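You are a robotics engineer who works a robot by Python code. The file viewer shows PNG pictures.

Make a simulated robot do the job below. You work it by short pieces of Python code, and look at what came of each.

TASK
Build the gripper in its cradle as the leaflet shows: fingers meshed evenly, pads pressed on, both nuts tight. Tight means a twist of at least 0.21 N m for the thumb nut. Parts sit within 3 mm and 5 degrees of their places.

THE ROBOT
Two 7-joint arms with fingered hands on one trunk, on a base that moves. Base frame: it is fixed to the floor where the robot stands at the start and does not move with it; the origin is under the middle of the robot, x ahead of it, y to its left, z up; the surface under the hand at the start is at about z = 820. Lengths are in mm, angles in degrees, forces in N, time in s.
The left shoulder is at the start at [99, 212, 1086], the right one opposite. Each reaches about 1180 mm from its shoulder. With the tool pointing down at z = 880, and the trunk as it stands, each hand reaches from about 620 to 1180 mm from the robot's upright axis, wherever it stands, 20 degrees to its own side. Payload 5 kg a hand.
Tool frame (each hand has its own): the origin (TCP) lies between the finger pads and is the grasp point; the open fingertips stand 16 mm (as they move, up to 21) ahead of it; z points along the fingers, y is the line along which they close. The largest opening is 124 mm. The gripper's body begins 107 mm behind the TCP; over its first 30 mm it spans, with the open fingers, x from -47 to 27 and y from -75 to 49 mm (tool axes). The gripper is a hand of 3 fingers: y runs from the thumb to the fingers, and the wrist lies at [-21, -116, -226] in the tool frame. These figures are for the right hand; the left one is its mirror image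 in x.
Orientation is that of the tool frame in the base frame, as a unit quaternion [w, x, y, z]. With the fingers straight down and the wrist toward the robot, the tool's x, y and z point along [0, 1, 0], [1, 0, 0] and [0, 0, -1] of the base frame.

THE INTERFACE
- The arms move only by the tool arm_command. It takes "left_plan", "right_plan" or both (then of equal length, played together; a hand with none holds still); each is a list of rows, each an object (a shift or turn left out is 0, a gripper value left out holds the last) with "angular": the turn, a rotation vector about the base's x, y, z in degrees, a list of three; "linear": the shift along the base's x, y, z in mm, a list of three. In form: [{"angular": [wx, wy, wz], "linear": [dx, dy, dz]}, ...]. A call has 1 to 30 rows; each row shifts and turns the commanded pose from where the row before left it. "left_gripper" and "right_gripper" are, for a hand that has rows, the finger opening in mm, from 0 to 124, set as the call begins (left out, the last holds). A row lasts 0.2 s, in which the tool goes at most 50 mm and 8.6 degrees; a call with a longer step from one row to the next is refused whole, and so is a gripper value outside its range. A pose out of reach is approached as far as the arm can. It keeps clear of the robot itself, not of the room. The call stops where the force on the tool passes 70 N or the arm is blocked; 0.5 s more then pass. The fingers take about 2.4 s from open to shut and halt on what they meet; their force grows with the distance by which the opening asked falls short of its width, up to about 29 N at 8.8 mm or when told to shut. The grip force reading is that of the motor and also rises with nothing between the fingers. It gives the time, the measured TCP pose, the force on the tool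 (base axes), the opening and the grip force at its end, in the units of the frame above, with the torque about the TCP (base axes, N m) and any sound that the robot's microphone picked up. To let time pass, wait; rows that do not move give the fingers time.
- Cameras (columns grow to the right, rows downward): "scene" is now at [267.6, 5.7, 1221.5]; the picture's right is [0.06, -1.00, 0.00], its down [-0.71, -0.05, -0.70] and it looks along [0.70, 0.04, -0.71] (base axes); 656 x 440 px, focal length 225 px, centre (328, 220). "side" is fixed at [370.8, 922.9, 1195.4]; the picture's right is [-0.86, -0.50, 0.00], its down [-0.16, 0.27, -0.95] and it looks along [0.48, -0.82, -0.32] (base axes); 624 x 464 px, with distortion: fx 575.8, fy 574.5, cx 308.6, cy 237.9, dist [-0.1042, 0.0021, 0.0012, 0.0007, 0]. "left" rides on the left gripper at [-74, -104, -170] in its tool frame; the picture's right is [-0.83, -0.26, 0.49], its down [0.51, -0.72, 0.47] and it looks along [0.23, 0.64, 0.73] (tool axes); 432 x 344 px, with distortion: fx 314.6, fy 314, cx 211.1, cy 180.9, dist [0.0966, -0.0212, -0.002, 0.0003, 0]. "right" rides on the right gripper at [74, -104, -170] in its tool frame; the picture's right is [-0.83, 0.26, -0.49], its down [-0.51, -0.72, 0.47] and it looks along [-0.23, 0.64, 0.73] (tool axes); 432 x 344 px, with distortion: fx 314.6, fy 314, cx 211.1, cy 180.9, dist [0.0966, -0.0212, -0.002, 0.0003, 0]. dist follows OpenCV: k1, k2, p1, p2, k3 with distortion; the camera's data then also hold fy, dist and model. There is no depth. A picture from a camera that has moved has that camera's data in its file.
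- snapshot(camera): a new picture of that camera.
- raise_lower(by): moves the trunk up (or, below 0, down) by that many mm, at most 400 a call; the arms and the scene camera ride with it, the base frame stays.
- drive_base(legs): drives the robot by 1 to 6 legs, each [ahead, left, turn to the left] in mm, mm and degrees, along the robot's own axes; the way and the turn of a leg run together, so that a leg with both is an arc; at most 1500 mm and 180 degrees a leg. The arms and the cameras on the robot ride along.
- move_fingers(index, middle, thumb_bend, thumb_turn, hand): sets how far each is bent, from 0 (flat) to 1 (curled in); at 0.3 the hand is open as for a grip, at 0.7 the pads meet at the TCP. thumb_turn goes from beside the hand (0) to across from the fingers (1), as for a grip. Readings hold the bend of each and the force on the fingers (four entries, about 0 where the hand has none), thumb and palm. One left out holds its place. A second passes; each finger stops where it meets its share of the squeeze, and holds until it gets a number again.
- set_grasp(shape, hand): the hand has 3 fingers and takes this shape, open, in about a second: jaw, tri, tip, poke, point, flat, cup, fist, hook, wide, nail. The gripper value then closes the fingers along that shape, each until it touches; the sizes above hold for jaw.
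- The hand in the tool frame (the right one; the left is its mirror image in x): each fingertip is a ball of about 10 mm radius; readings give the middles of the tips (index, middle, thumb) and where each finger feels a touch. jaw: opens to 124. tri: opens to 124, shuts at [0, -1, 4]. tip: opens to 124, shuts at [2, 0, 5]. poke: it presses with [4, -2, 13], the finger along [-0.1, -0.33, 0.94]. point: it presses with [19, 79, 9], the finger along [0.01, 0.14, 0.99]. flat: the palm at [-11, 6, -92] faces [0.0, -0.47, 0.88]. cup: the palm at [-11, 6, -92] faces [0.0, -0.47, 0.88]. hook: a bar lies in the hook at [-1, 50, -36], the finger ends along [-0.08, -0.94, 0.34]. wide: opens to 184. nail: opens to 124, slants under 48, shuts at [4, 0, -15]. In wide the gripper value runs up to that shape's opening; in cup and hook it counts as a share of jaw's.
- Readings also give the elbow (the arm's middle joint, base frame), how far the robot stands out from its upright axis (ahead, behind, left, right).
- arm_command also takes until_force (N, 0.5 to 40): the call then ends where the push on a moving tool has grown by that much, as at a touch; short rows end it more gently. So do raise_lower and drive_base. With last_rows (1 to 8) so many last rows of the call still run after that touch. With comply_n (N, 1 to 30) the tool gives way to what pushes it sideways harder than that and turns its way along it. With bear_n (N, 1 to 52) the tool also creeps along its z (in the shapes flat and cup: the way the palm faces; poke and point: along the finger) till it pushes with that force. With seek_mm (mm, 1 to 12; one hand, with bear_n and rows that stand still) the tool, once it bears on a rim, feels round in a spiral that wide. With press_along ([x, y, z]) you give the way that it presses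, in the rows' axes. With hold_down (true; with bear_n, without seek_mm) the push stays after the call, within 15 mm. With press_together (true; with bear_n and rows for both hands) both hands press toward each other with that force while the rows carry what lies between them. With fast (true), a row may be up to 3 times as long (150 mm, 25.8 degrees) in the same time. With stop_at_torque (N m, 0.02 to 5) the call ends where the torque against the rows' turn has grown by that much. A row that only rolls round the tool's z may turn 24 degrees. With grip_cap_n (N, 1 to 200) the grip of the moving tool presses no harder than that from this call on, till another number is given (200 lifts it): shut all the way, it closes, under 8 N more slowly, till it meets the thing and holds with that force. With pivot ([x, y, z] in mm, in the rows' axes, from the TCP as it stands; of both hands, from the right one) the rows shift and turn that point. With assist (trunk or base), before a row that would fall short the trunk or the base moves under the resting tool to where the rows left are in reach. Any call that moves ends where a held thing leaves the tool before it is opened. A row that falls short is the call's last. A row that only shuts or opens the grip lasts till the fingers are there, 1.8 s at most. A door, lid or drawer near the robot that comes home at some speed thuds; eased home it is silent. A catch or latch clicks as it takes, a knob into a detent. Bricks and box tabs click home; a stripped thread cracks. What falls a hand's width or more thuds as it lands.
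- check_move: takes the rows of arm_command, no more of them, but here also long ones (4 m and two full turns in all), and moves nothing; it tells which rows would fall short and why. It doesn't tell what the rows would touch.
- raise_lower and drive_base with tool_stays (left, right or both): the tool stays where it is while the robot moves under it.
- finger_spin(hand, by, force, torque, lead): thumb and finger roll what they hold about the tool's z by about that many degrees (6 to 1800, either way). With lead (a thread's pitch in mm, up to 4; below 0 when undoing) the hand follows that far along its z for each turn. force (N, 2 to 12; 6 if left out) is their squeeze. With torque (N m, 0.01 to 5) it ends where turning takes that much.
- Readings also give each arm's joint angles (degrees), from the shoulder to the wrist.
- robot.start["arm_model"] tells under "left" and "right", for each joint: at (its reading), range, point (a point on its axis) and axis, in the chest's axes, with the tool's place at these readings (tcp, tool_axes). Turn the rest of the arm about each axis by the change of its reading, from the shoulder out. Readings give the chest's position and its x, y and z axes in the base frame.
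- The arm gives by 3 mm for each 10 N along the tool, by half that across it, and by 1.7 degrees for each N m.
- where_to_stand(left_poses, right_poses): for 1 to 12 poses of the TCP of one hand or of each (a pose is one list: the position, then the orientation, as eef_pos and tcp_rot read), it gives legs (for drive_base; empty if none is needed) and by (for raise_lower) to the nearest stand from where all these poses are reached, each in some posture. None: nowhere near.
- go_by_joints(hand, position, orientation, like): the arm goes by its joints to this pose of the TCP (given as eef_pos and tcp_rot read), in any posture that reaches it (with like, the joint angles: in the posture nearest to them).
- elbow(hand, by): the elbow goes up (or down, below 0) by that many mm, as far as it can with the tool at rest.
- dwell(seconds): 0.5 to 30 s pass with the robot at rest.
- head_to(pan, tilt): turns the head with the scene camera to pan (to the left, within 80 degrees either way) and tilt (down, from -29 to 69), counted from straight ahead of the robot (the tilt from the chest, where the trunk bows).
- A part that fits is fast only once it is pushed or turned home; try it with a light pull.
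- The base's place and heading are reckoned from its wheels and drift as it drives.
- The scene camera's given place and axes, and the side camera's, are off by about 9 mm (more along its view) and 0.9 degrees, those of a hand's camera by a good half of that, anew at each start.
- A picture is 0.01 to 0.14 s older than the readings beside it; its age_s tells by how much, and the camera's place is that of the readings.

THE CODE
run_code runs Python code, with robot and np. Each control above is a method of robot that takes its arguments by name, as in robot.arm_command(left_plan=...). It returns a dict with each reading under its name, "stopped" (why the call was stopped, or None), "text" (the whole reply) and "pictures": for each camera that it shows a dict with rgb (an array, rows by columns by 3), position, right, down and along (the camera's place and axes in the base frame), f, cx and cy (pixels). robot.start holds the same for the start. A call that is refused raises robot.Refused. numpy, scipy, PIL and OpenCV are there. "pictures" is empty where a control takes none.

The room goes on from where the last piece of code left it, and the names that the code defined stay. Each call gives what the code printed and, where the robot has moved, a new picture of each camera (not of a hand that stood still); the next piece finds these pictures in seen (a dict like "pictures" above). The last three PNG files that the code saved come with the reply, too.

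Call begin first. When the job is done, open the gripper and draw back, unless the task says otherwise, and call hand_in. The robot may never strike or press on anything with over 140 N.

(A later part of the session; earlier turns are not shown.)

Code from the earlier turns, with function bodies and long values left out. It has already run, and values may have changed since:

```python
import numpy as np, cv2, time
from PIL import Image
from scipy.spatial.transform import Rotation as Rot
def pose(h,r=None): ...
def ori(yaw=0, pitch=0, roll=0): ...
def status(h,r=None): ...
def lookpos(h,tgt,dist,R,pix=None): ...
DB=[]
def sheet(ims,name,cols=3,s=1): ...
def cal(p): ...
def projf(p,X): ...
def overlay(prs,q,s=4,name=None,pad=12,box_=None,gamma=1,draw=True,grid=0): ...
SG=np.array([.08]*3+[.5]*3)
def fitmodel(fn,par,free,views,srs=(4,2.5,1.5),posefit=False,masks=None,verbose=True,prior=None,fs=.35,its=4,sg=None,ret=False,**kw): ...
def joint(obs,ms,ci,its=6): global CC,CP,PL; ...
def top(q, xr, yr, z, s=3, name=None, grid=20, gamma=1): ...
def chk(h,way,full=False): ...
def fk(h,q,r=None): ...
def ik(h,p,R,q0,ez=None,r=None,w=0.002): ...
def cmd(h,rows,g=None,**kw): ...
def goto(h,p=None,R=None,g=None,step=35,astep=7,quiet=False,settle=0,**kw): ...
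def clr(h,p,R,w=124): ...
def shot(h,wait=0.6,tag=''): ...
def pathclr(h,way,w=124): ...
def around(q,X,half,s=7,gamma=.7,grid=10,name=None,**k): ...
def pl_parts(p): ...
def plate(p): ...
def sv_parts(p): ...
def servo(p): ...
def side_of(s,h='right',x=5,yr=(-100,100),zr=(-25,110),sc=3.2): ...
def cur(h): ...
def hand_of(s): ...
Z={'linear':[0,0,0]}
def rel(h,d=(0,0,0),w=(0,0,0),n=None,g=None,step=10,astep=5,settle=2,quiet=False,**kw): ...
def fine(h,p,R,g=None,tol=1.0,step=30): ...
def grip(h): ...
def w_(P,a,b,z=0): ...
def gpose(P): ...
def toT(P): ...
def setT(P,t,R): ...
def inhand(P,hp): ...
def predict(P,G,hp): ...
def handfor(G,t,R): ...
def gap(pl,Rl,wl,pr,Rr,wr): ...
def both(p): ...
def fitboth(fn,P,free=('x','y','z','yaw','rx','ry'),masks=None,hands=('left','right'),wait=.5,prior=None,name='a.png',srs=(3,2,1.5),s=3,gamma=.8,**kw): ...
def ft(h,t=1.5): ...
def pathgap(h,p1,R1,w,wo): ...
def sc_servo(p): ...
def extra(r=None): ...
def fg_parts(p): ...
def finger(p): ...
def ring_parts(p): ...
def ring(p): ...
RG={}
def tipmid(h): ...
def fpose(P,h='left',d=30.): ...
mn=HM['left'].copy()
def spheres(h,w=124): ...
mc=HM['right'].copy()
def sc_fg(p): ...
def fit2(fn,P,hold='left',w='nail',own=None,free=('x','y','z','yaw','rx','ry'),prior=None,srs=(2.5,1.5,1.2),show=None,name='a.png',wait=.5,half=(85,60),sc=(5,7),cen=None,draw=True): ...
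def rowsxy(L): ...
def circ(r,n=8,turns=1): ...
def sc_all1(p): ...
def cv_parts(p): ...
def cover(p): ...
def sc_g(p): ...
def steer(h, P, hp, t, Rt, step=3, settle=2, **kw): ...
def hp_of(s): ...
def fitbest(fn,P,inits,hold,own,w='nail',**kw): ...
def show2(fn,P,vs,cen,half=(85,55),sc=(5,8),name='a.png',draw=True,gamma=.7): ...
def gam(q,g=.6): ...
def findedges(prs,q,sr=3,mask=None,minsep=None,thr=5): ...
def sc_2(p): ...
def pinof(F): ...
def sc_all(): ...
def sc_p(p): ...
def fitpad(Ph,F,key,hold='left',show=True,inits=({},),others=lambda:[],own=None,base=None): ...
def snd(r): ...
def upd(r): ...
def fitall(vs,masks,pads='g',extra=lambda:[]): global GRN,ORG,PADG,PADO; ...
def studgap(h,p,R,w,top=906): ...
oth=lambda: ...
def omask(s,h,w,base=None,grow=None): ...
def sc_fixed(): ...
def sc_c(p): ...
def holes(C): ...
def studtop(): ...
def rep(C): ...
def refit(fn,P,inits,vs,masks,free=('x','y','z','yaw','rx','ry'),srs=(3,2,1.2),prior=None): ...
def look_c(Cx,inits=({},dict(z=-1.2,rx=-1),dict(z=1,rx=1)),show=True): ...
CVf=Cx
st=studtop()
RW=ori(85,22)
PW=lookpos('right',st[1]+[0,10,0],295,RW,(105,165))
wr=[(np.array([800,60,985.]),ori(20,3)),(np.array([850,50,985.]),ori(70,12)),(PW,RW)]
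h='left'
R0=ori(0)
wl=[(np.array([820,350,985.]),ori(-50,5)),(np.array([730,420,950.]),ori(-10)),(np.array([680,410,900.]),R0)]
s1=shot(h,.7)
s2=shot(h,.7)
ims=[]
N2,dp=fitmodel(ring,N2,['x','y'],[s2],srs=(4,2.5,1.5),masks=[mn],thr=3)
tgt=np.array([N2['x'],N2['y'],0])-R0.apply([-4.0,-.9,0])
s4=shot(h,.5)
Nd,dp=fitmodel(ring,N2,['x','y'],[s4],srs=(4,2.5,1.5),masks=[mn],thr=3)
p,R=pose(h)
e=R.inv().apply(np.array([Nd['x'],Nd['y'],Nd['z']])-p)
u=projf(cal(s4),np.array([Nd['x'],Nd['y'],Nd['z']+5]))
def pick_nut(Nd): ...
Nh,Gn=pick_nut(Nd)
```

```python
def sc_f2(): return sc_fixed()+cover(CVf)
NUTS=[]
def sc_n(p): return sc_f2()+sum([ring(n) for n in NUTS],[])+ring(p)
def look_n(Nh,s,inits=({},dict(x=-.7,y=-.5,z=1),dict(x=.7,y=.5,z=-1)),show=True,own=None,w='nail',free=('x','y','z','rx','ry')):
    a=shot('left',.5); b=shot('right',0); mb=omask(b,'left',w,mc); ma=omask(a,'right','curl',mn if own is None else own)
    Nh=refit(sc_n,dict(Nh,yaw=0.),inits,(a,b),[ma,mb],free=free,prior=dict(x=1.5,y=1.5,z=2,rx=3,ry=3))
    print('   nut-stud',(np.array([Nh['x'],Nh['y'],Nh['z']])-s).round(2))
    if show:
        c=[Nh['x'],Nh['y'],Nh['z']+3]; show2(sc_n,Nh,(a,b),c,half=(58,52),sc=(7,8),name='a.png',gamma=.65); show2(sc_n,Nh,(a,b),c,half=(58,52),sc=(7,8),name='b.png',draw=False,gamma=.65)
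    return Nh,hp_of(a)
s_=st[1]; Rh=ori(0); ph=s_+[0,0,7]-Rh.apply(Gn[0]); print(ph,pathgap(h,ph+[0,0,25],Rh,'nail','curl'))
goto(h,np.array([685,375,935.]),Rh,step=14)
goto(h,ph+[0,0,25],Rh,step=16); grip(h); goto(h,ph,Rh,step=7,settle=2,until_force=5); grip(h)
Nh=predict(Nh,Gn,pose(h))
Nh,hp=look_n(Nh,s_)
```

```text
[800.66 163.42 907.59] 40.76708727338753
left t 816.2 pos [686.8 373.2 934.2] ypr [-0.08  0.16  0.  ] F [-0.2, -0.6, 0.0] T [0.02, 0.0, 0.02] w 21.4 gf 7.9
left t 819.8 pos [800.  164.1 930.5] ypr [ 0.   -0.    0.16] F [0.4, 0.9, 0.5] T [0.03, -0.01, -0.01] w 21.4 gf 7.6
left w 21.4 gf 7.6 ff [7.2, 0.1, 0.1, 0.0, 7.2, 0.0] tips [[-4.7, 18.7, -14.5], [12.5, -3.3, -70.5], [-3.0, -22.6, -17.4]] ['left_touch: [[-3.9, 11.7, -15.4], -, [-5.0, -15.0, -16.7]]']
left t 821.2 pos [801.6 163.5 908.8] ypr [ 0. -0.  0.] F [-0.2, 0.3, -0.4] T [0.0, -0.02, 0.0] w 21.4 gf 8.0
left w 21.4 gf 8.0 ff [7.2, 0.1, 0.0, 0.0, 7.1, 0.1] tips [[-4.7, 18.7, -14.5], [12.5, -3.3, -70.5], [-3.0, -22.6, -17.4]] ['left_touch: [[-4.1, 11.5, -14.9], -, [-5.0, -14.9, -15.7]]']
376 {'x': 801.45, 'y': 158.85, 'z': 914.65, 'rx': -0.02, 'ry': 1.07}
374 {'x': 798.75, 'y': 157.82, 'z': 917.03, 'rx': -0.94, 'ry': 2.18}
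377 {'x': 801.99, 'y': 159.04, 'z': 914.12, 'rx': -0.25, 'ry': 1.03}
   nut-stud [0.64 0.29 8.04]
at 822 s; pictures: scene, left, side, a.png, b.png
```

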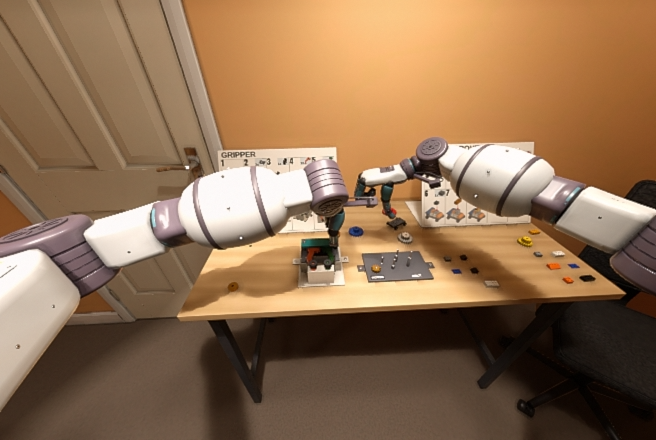

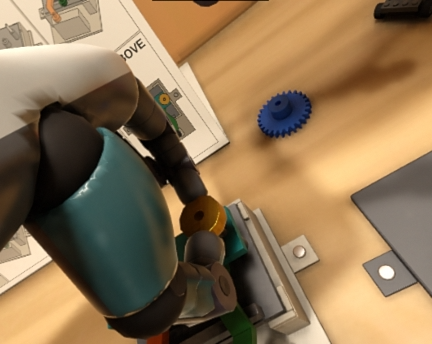

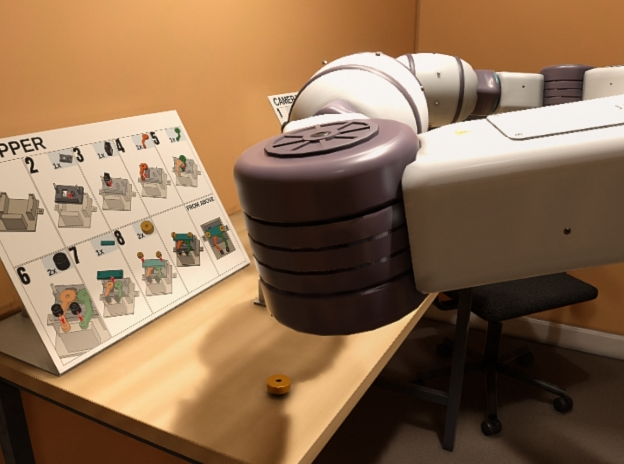

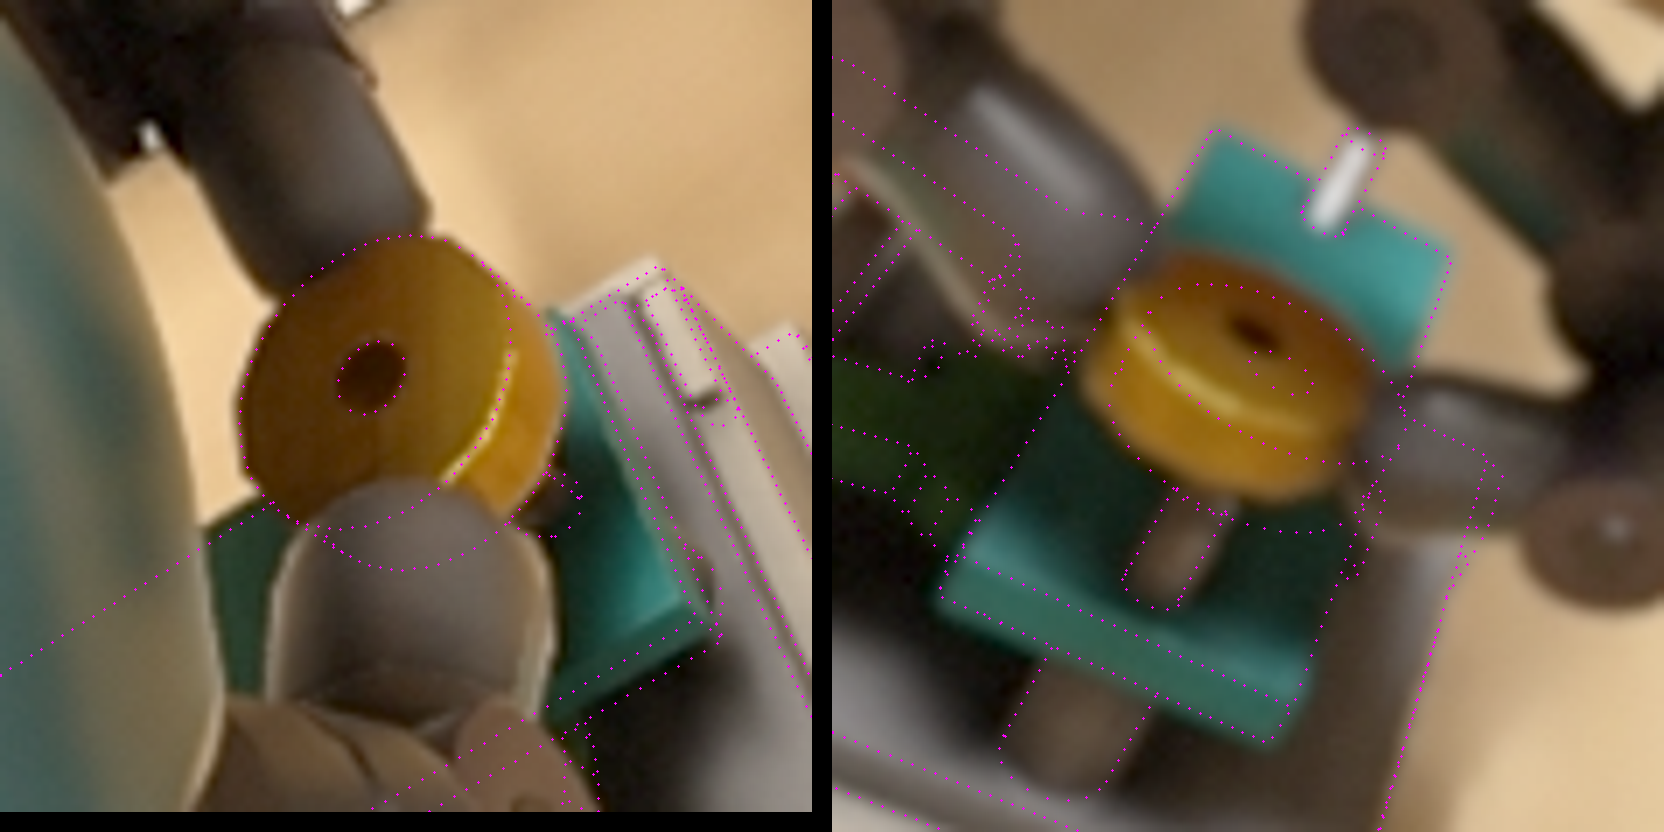

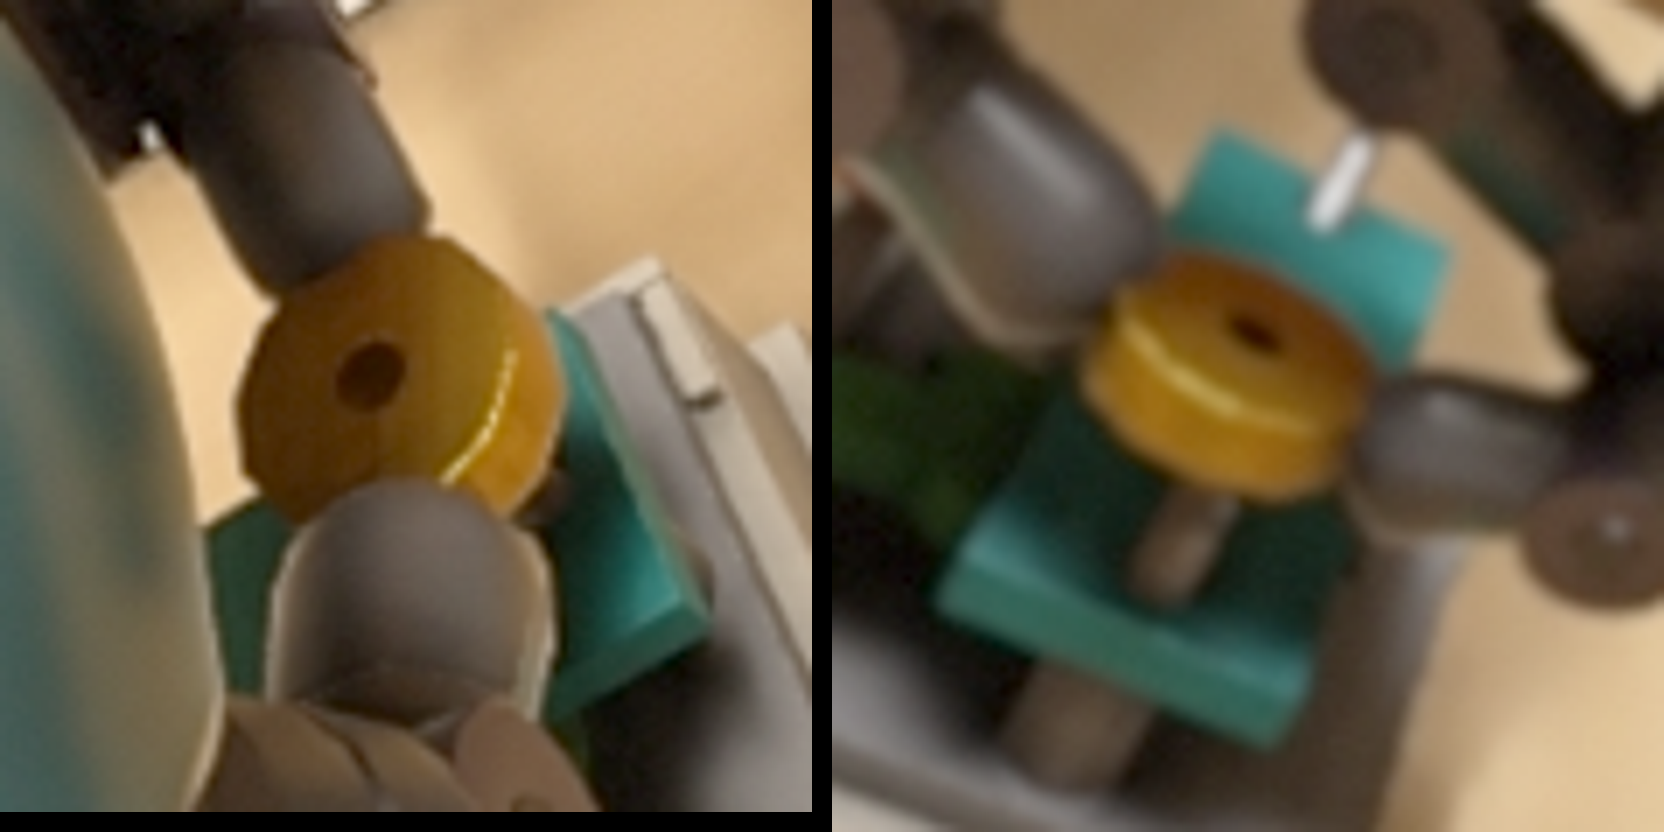

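```python
a,b=DB[-2],DB[-1]; mb=omask(b,'left','nail',mc); ma=omask(a,'right','curl',mn)
print(SG, a['dp'].round(2), b['dp'].round(2))
Nh=refit(sc_n,dict(Nh,x=798.7,y=157.8,z=917.,rx=0,ry=0),[{},dict(x=-1,y=0,z=-1),dict(x=0,y=1,z=-1.5),dict(x=-1,y=1,z=0)],(a,b),[ma,mb],free=('x','y','z','rx','ry'),srs=(5,3,2,1.2),prior=dict(x=2,y=2,z=2,rx=3,ry=3))
print(a['dp'].round(2), b['dp'].round(2)); print((np.array([Nh['x'],Nh['y'],Nh['z']])-s_).round(2), inhand(Nh,hp_of(a))[0])
c=[Nh['x'],Nh['y'],Nh['z']+3]; show2(sc_n,Nh,(a,b),c,half=(120,90),sc=(4,5),name='a.png',gamma=.65)
```

```text
[0.08 0.08 0.08 0.5  0.5  0.5 ] [ 0.03  0.05 -0.02  0.14  0.04  0.  ] [ 0.02  0.01  0.02  0.06 -0.39 -0.22]
442 {'x': 798.35, 'y': 157.55, 'z': 917.22, 'rx': -3.5, 'ry': 0.54}
440 {'x': 798.23, 'y': 157.67, 'z': 917.14, 'rx': -3.32, 'ry': 0.98}
440 {'x': 798.25, 'y': 157.69, 'z': 917.13, 'rx': -3.32, 'ry': 0.89}
440 {'x': 798.23, 'y': 157.67, 'z': 917.14, 'rx': -3.29, 'ry': 0.97}
[-0.08  0.11  0.02  0.53  0.78 -0.42] [ 0.02  0.    0.02  0.11 -0.42 -0.26]
[-2.99 -1.2  11.15] [-5.95 -1.89 -8.87]
at 822 s; pictures: a.png
```

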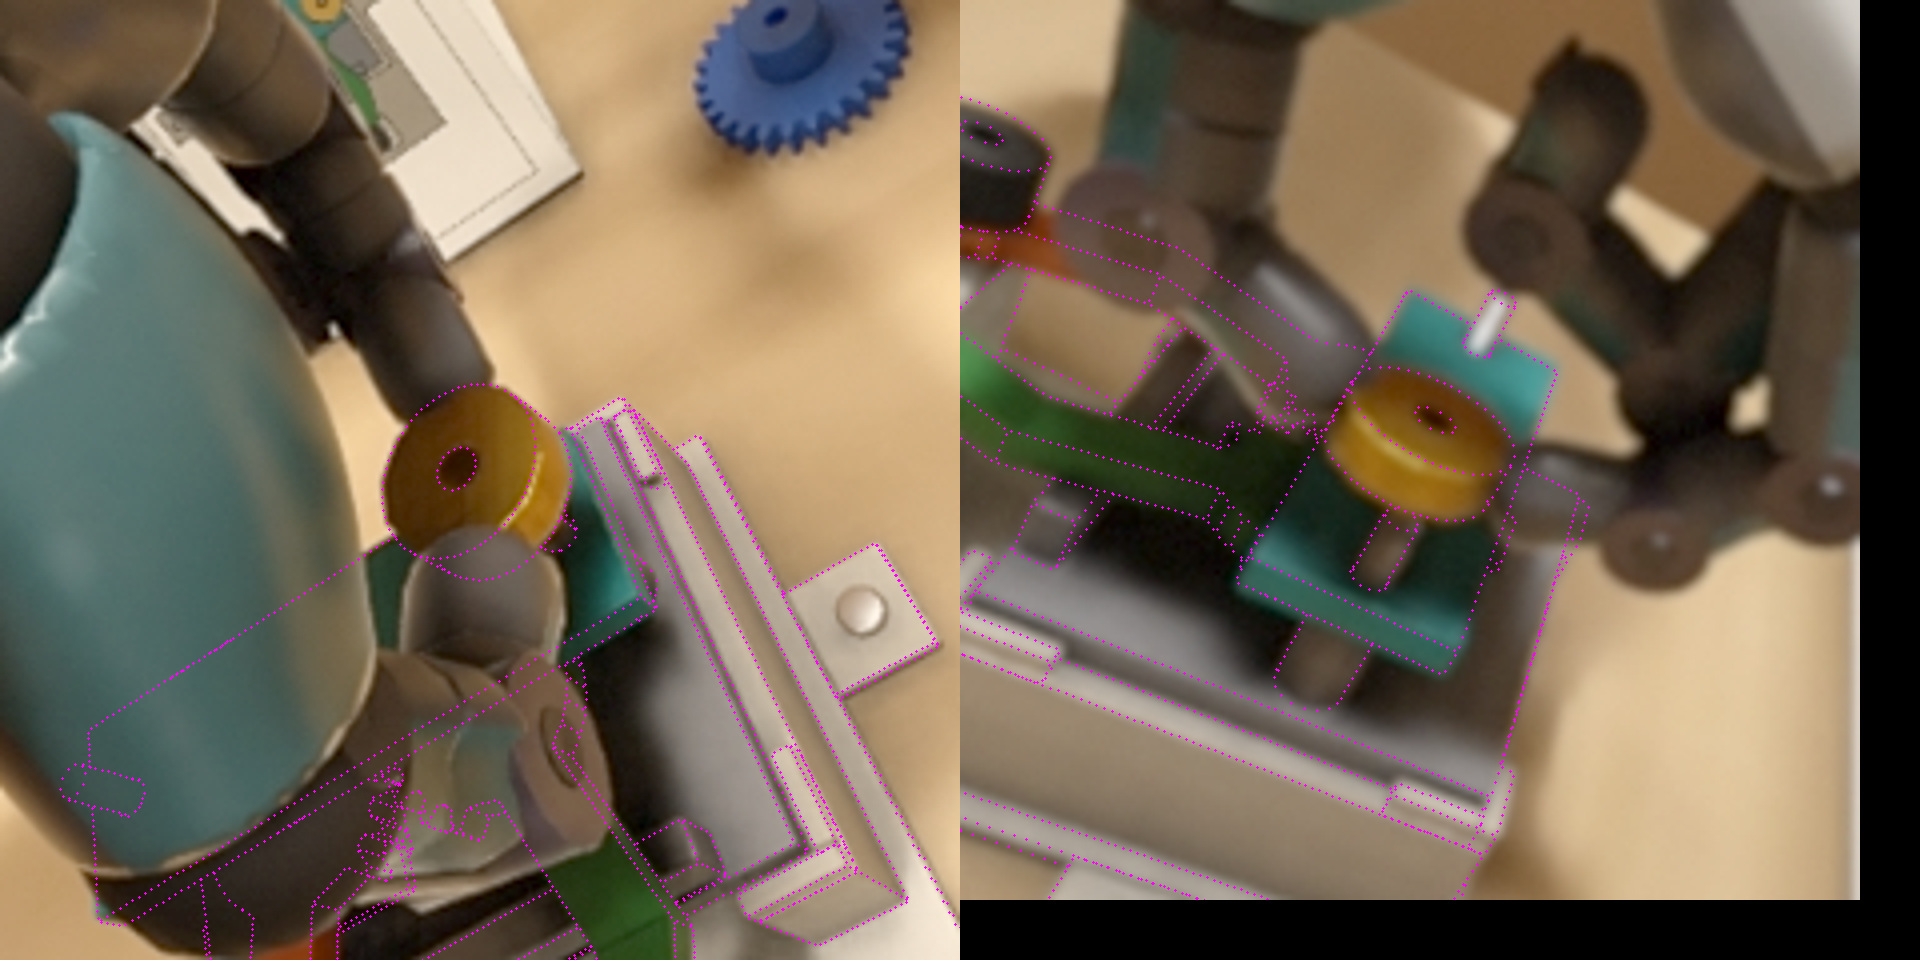

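```python
def look_n(Nh,s,inits=({},dict(x=-1,y=-.5,z=1),dict(x=1,y=.5,z=-1)),show=True,own=None,w='nail',free=('x','y','z','rx','ry')):
    a=shot('left',.5); b=shot('right',0); mb=omask(b,'left',w,mc); ma=omask(a,'right','curl',mn if own is None else own)
    Nh=refit(sc_n,dict(Nh,yaw=0.),inits,(a,b),[ma,mb],free=free,srs=(4.5,3,2,1.2),prior=dict(x=2,y=2,z=2,rx=3,ry=3))
    print('   nut-stud',(np.array([Nh['x'],Nh['y'],Nh['z']])-s).round(2),'inhand',inhand(Nh,hp_of(a))[0])
    if show:
        c=[Nh['x'],Nh['y'],Nh['z']+3]; show2(sc_n,Nh,(a,b),c,half=(62,56),sc=(7,8),name='a.png',gamma=.65); show2(sc_n,Nh,(a,b),c,half=(62,56),sc=(7,8),name='b.png',draw=False,gamma=.65)
    return Nh,hp_of(a)
Nh['yaw']=0.; hp=hp_of(a)
Nh=steer(h,dict(Nh,rx=-2.6,ry=.6),hp,s_+[0,0,2.8],Rot.identity(),step=2.5,settle=3,until_force=4); grip(h)
Nh,hp=look_n(Nh,s_)
```

```text
left t 823.3 pos [803.5 165.4 901.2] ypr [-0.01  0.57  2.35] F [-0.9, 0.0, 0.3] T [-0.03, 0.01, -0.01] w 21.5 gf 8.2
left w 21.5 gf 8.2 ff [7.1, 0.1, 0.1, 0.0, 7.2, 0.0] tips [[-4.7, 18.7, -14.5], [12.5, -3.3, -70.5], [-3.0, -22.6, -17.4]] ['left_touch: [[-4.0, 12.3, -15.7], -, [-5.1, -15.0, -16.9]]']
476 {'x': 801.92, 'y': 158.8, 'z': 909.5, 'rx': -1.82, 'ry': 0.99}
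466 {'x': 801.72, 'y': 158.87, 'z': 909.77, 'rx': 0.23, 'ry': 0.16}
470 {'x': 802.07, 'y': 158.92, 'z': 909.65, 'rx': -0.15, 'ry': -0.99}
   nut-stud [0.57 0.05 3.42] inhand [-5.99 -1.73 -8.51]
at 824 s; pictures: scene, left, side, a.png, b.png
```

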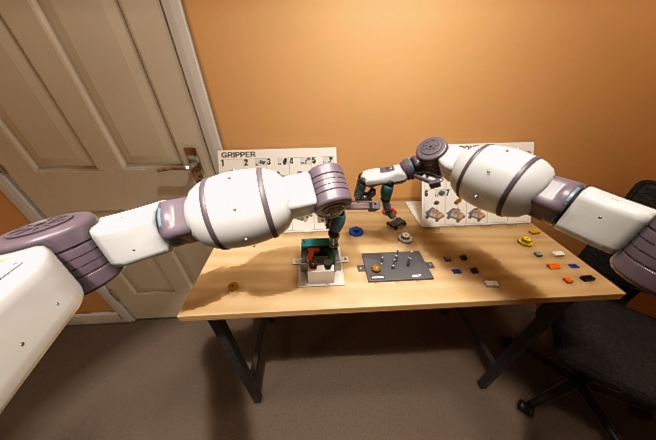

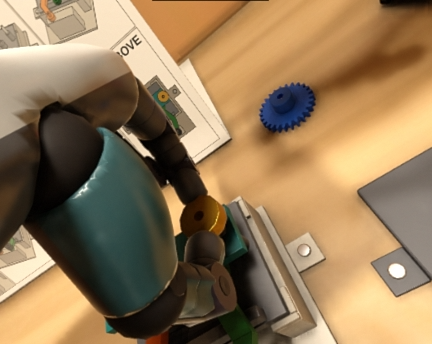

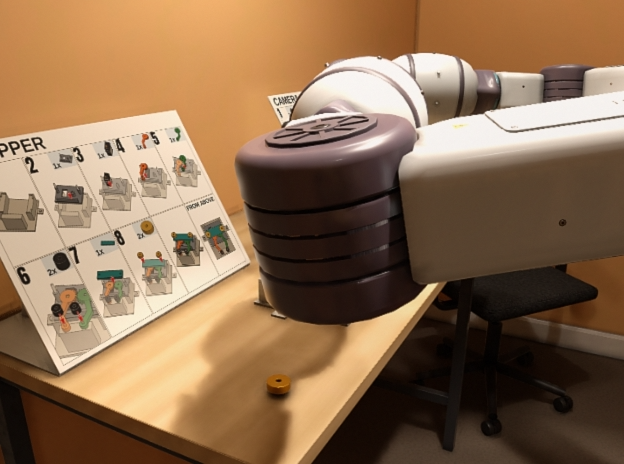

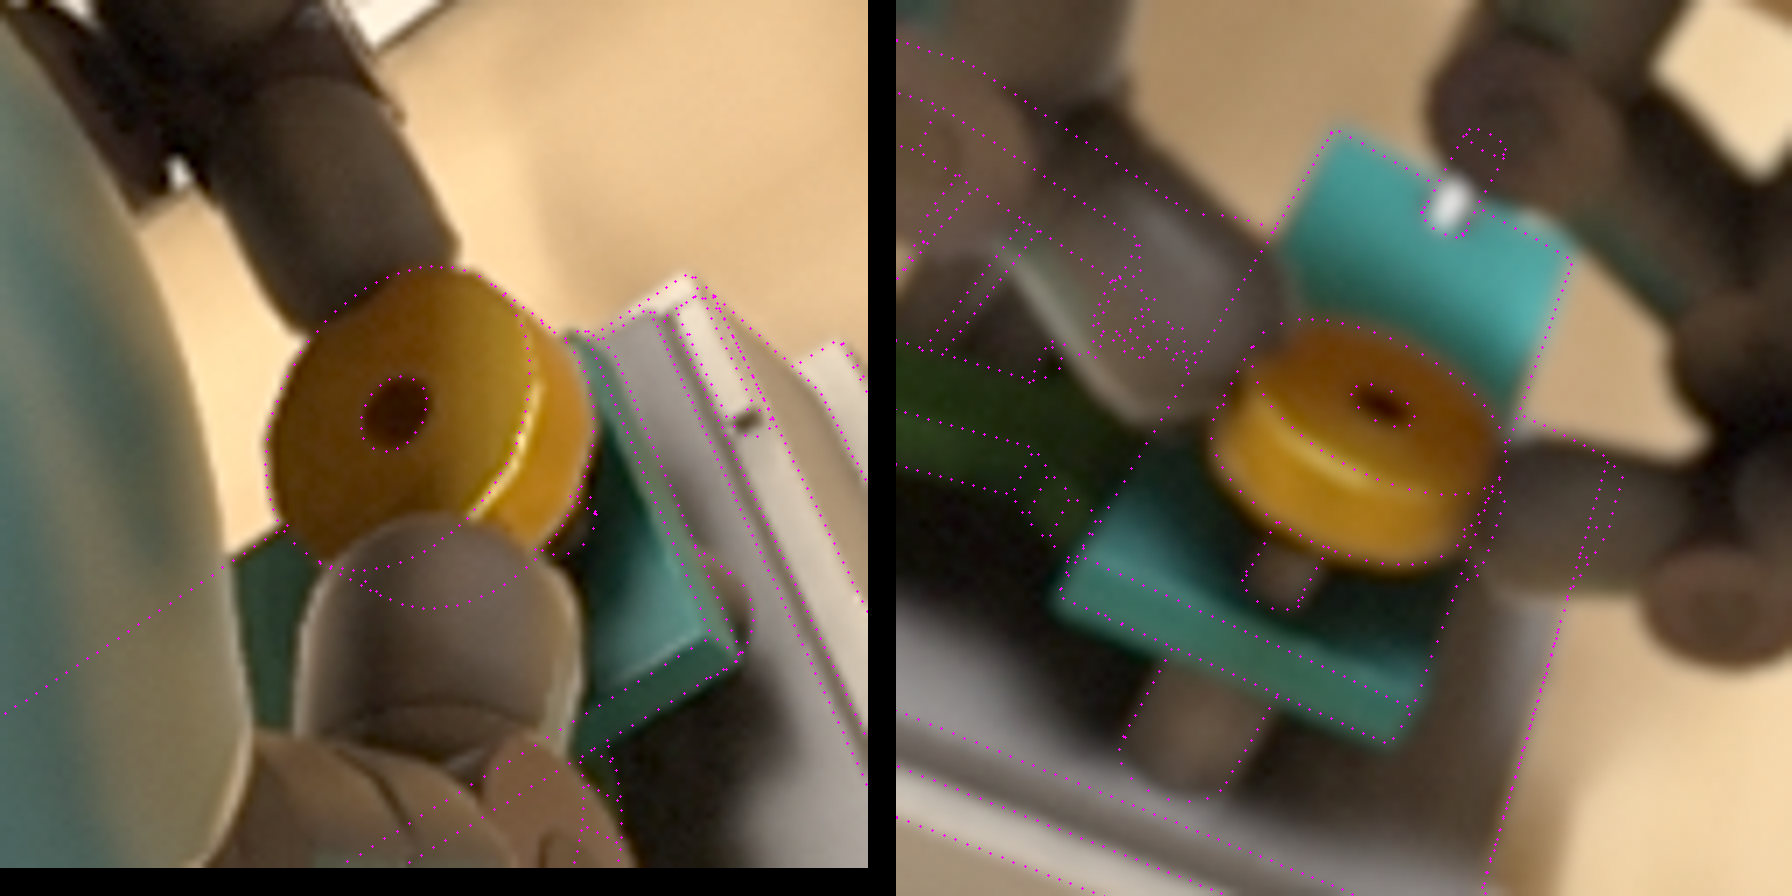

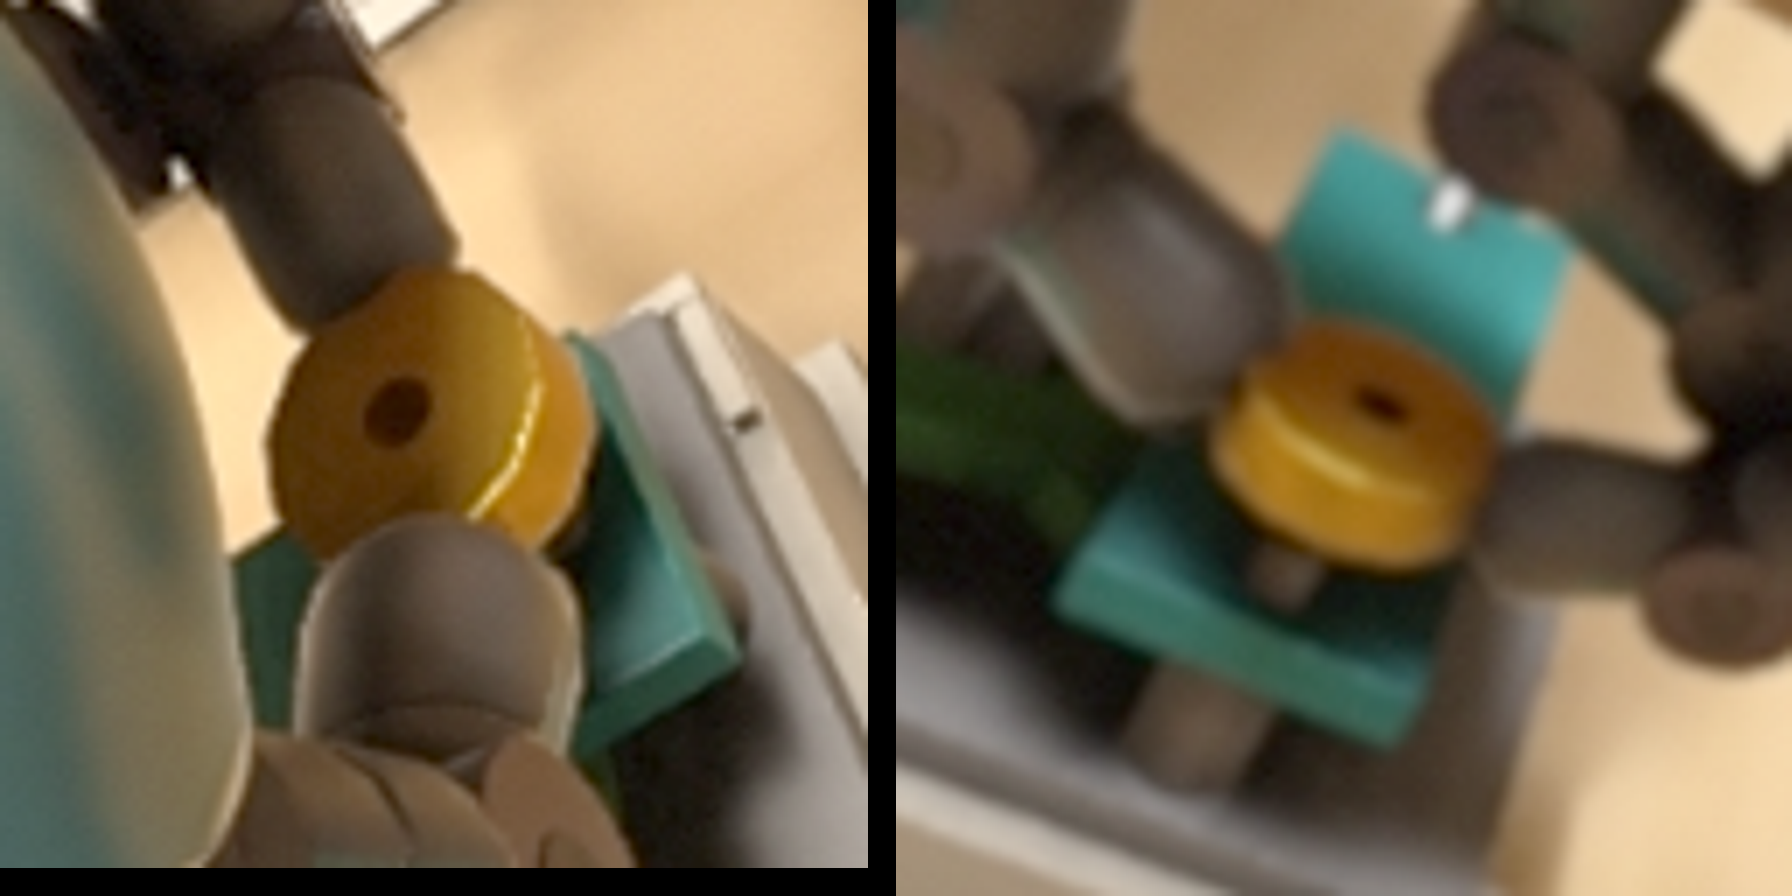

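```python
Gn=inhand(Nh,hp)
rel(h,(-.5,-.1,-2),step=1,settle=2)
p0=pose(h)[0]
r=cmd(h,[Z]*12,bear_n=2); status(h); print(pose(h)[0]-p0,r.get('left_mean force')); grip(h)
Nh=predict(Nh,Gn,pose(h)); print(Nh['z'])
Nh,hp=look_n(Nh,s_)
```

```text
left t 824.9 pos [803.5 164.8 898.3] ypr [-0.01  0.57  2.35] F [0.5, 1.0, -0.6] T [0.0, -0.03, 0.02] w 21.5 gf 8.2
left t 827.5 pos [803.2 164.3 891.9] ypr [-0.01  0.57  2.35] F [0.4, -1.0, 2.2] T [0.0, -0.02, -0.03] w 21.6 gf 8.2
[-0.3 -0.5 -6.4] [0.09, 0.06, 0.04]
left w 21.6 gf 8.2 ff [7.8, 0.0, 0.0, 0.1, 7.3, 0.1] tips [[-4.7, 18.7, -14.5], [12.5, -3.3, -70.5], [-4.7, -23.5, -17.3]] ['left_touch: [[-4.2, 11.6, -14.3], -, [-4.9, -15.1, -16.7]]']
900.1425189898746
401 {'x': 800.88, 'y': 158.39, 'z': 900.54, 'rx': -2.82, 'ry': 1.06}
399 {'x': 800.77, 'y': 158.35, 'z': 900.74, 'rx': -2.36, 'ry': 1.47}
404 {'x': 800.93, 'y': 158.43, 'z': 900.5, 'rx': -2.83, 'ry': 0.9}
   nut-stud [-0.41 -0.32 -5.58] inhand [-6.37 -1.42 -9.17]
at 828 s; pictures: scene, left, side, a.png, b.png
```

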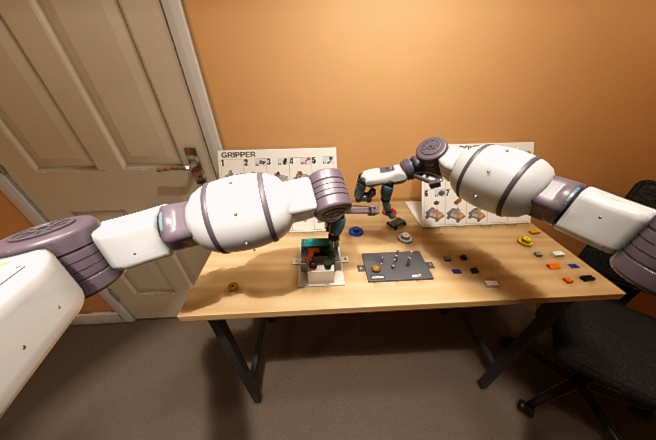

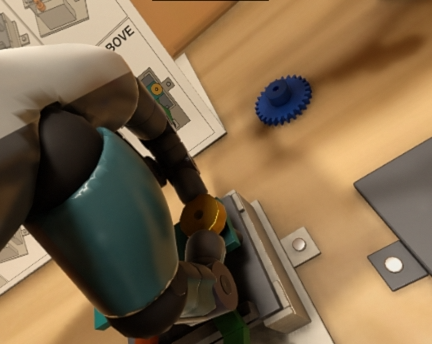

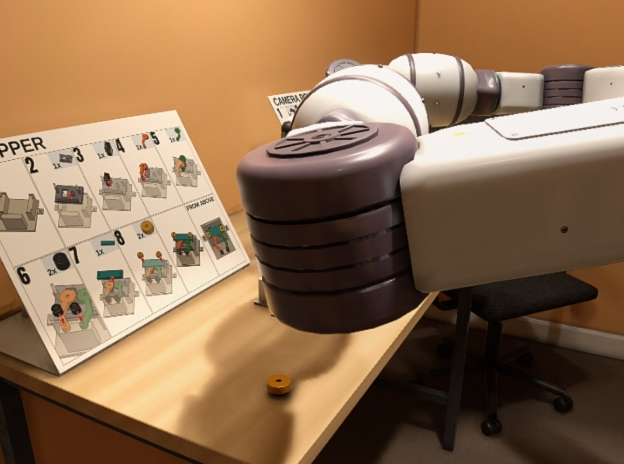

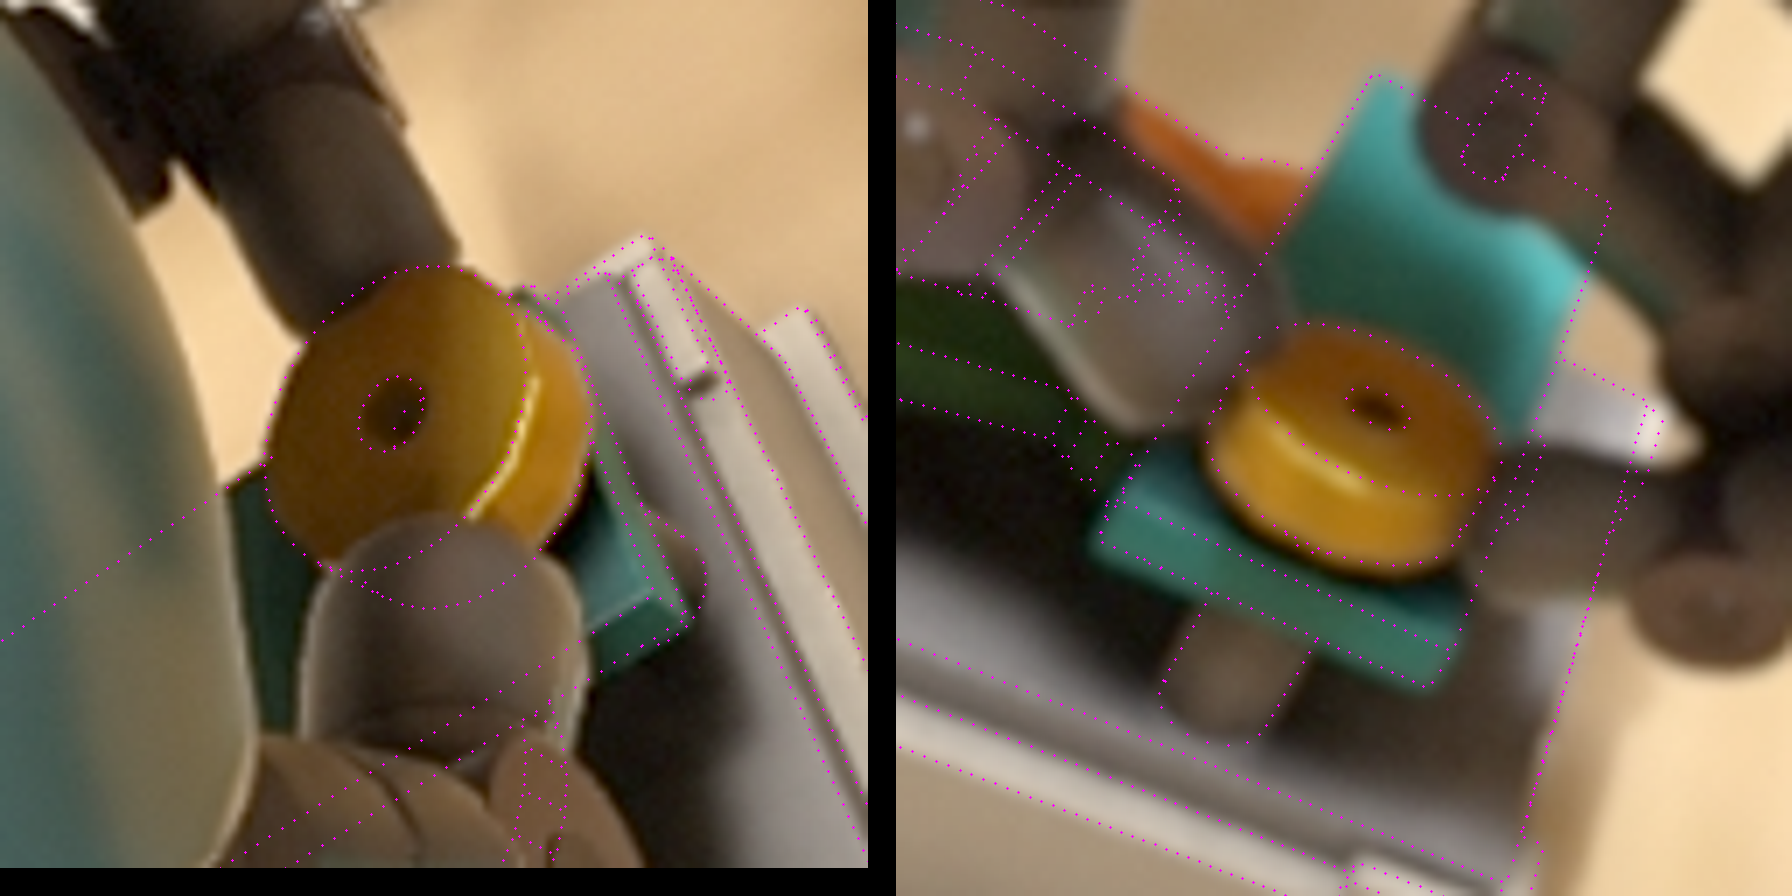

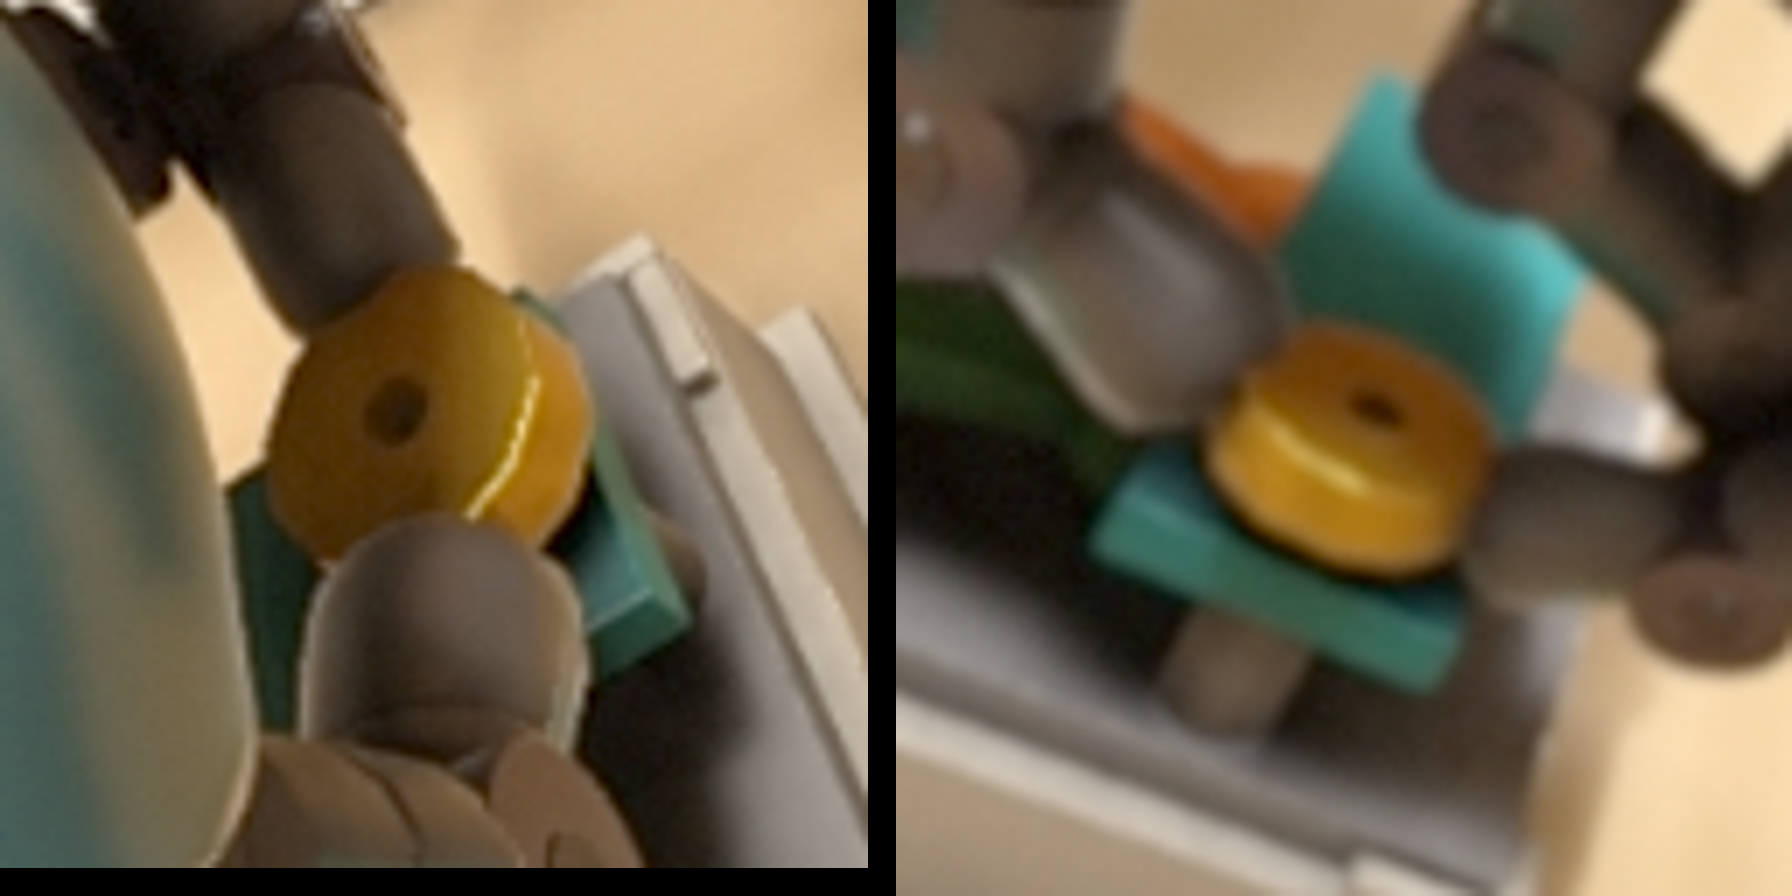

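```python
p,R=pose(h)
for ang in (-30,-45,-60,-90,30):
    Rz=Rot.from_euler('z',ang,degrees=True); p1=s_+Rz.apply(p-s_); print(ang,round(gap(p1,Rz*R,'nail',*pose('right'),'curl')),studgap(h,p1-[0,0,8],Rz*R,'nail'),clr(h,p1,Rz*R,'nail'))
def turn(ang,s,rate=3,**kw):
    p,R=pose(h); n=int(np.ceil(abs(ang)/rate)); piv=[float(s[0]-p[0]),float(s[1]-p[1]),0.]
    r=cmd(h,[{'angular':[0,0,ang/n]}]*n+[Z]*kw.pop('settle',2),pivot=piv,**kw); return r
z0=pose(h)[0][2]
for k in range(3):
    r=turn(-15,s_,bear_n=2,stop_at_torque=.15); status(h)
    if r['stopped']: break
grip(h); print(pose(h)[0][2]-z0)
Nh,hp=look_n(dict(Nh,rx=0,ry=0),s_,inits=({},dict(z=-1)))
```

```text
-30 38 [58.9, 2.1] {'leaf': 120, 'leaf2': 316, 'wall': 284, 'zmin': 895}
-45 38 [48.5, 2.1] {'leaf': 129, 'leaf2': 309, 'wall': 294, 'zmin': 895}
-60 34 [40.2, 2.1] {'leaf': 134, 'leaf2': 307, 'wall': 300, 'zmin': 895}
-90 35 [36.1, 2.1] {'leaf': 146, 'leaf2': 314, 'wall': 262, 'zmin': 895}
30 51 [53.3, 2.1] {'leaf': 117, 'leaf2': 336, 'wall': 281, 'zmin': 895}
left t 829.7 pos [804.4 165.8 891. ] ypr [-14.97   0.58   2.45] F [1.5, 0.2, 0.5] T [-0.02, 0.01, 0.07] w 21.7 gf 8.1
left t 831.3 pos [805.6 163.2 891.1] ypr [-29.7    0.47   2.64] F [0.2, -1.7, 1.7] T [0.01, 0.0, 0.0] w 21.6 gf 8.1
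left t 832.9 pos [807.3 163.8 890.7] ypr [-44.73   0.55   2.5 ] F [1.9, -1.9, 2.0] T [0.01, 0.02, 0.04] w 21.6 gf 7.5
left w 21.6 gf 7.5 ff [7.4, 0.0, 0.0, 0.0, 5.4, 0.1] tips [[-4.7, 18.7, -14.5], [12.5, -3.3, -70.5], [-3.2, -22.7, -17.1]] ['left_touch: [[-4.0, 11.8, -15.4], -, [-4.2, -13.8, -16.9]]']
-1.099999999999909
574 {'x': 800.44, 'y': 158.46, 'z': 900.94, 'rx': -0.99, 'ry': 1.6}
575 {'x': 800.44, 'y': 158.46, 'z': 900.94, 'rx': -1.0, 'ry': 1.59}
   nut-stud [-0.91 -0.29 -5.14] inhand [ -6.54  -1.54 -10.43]
at 833 s; pictures: scene, left, side, a.png, b.png
```

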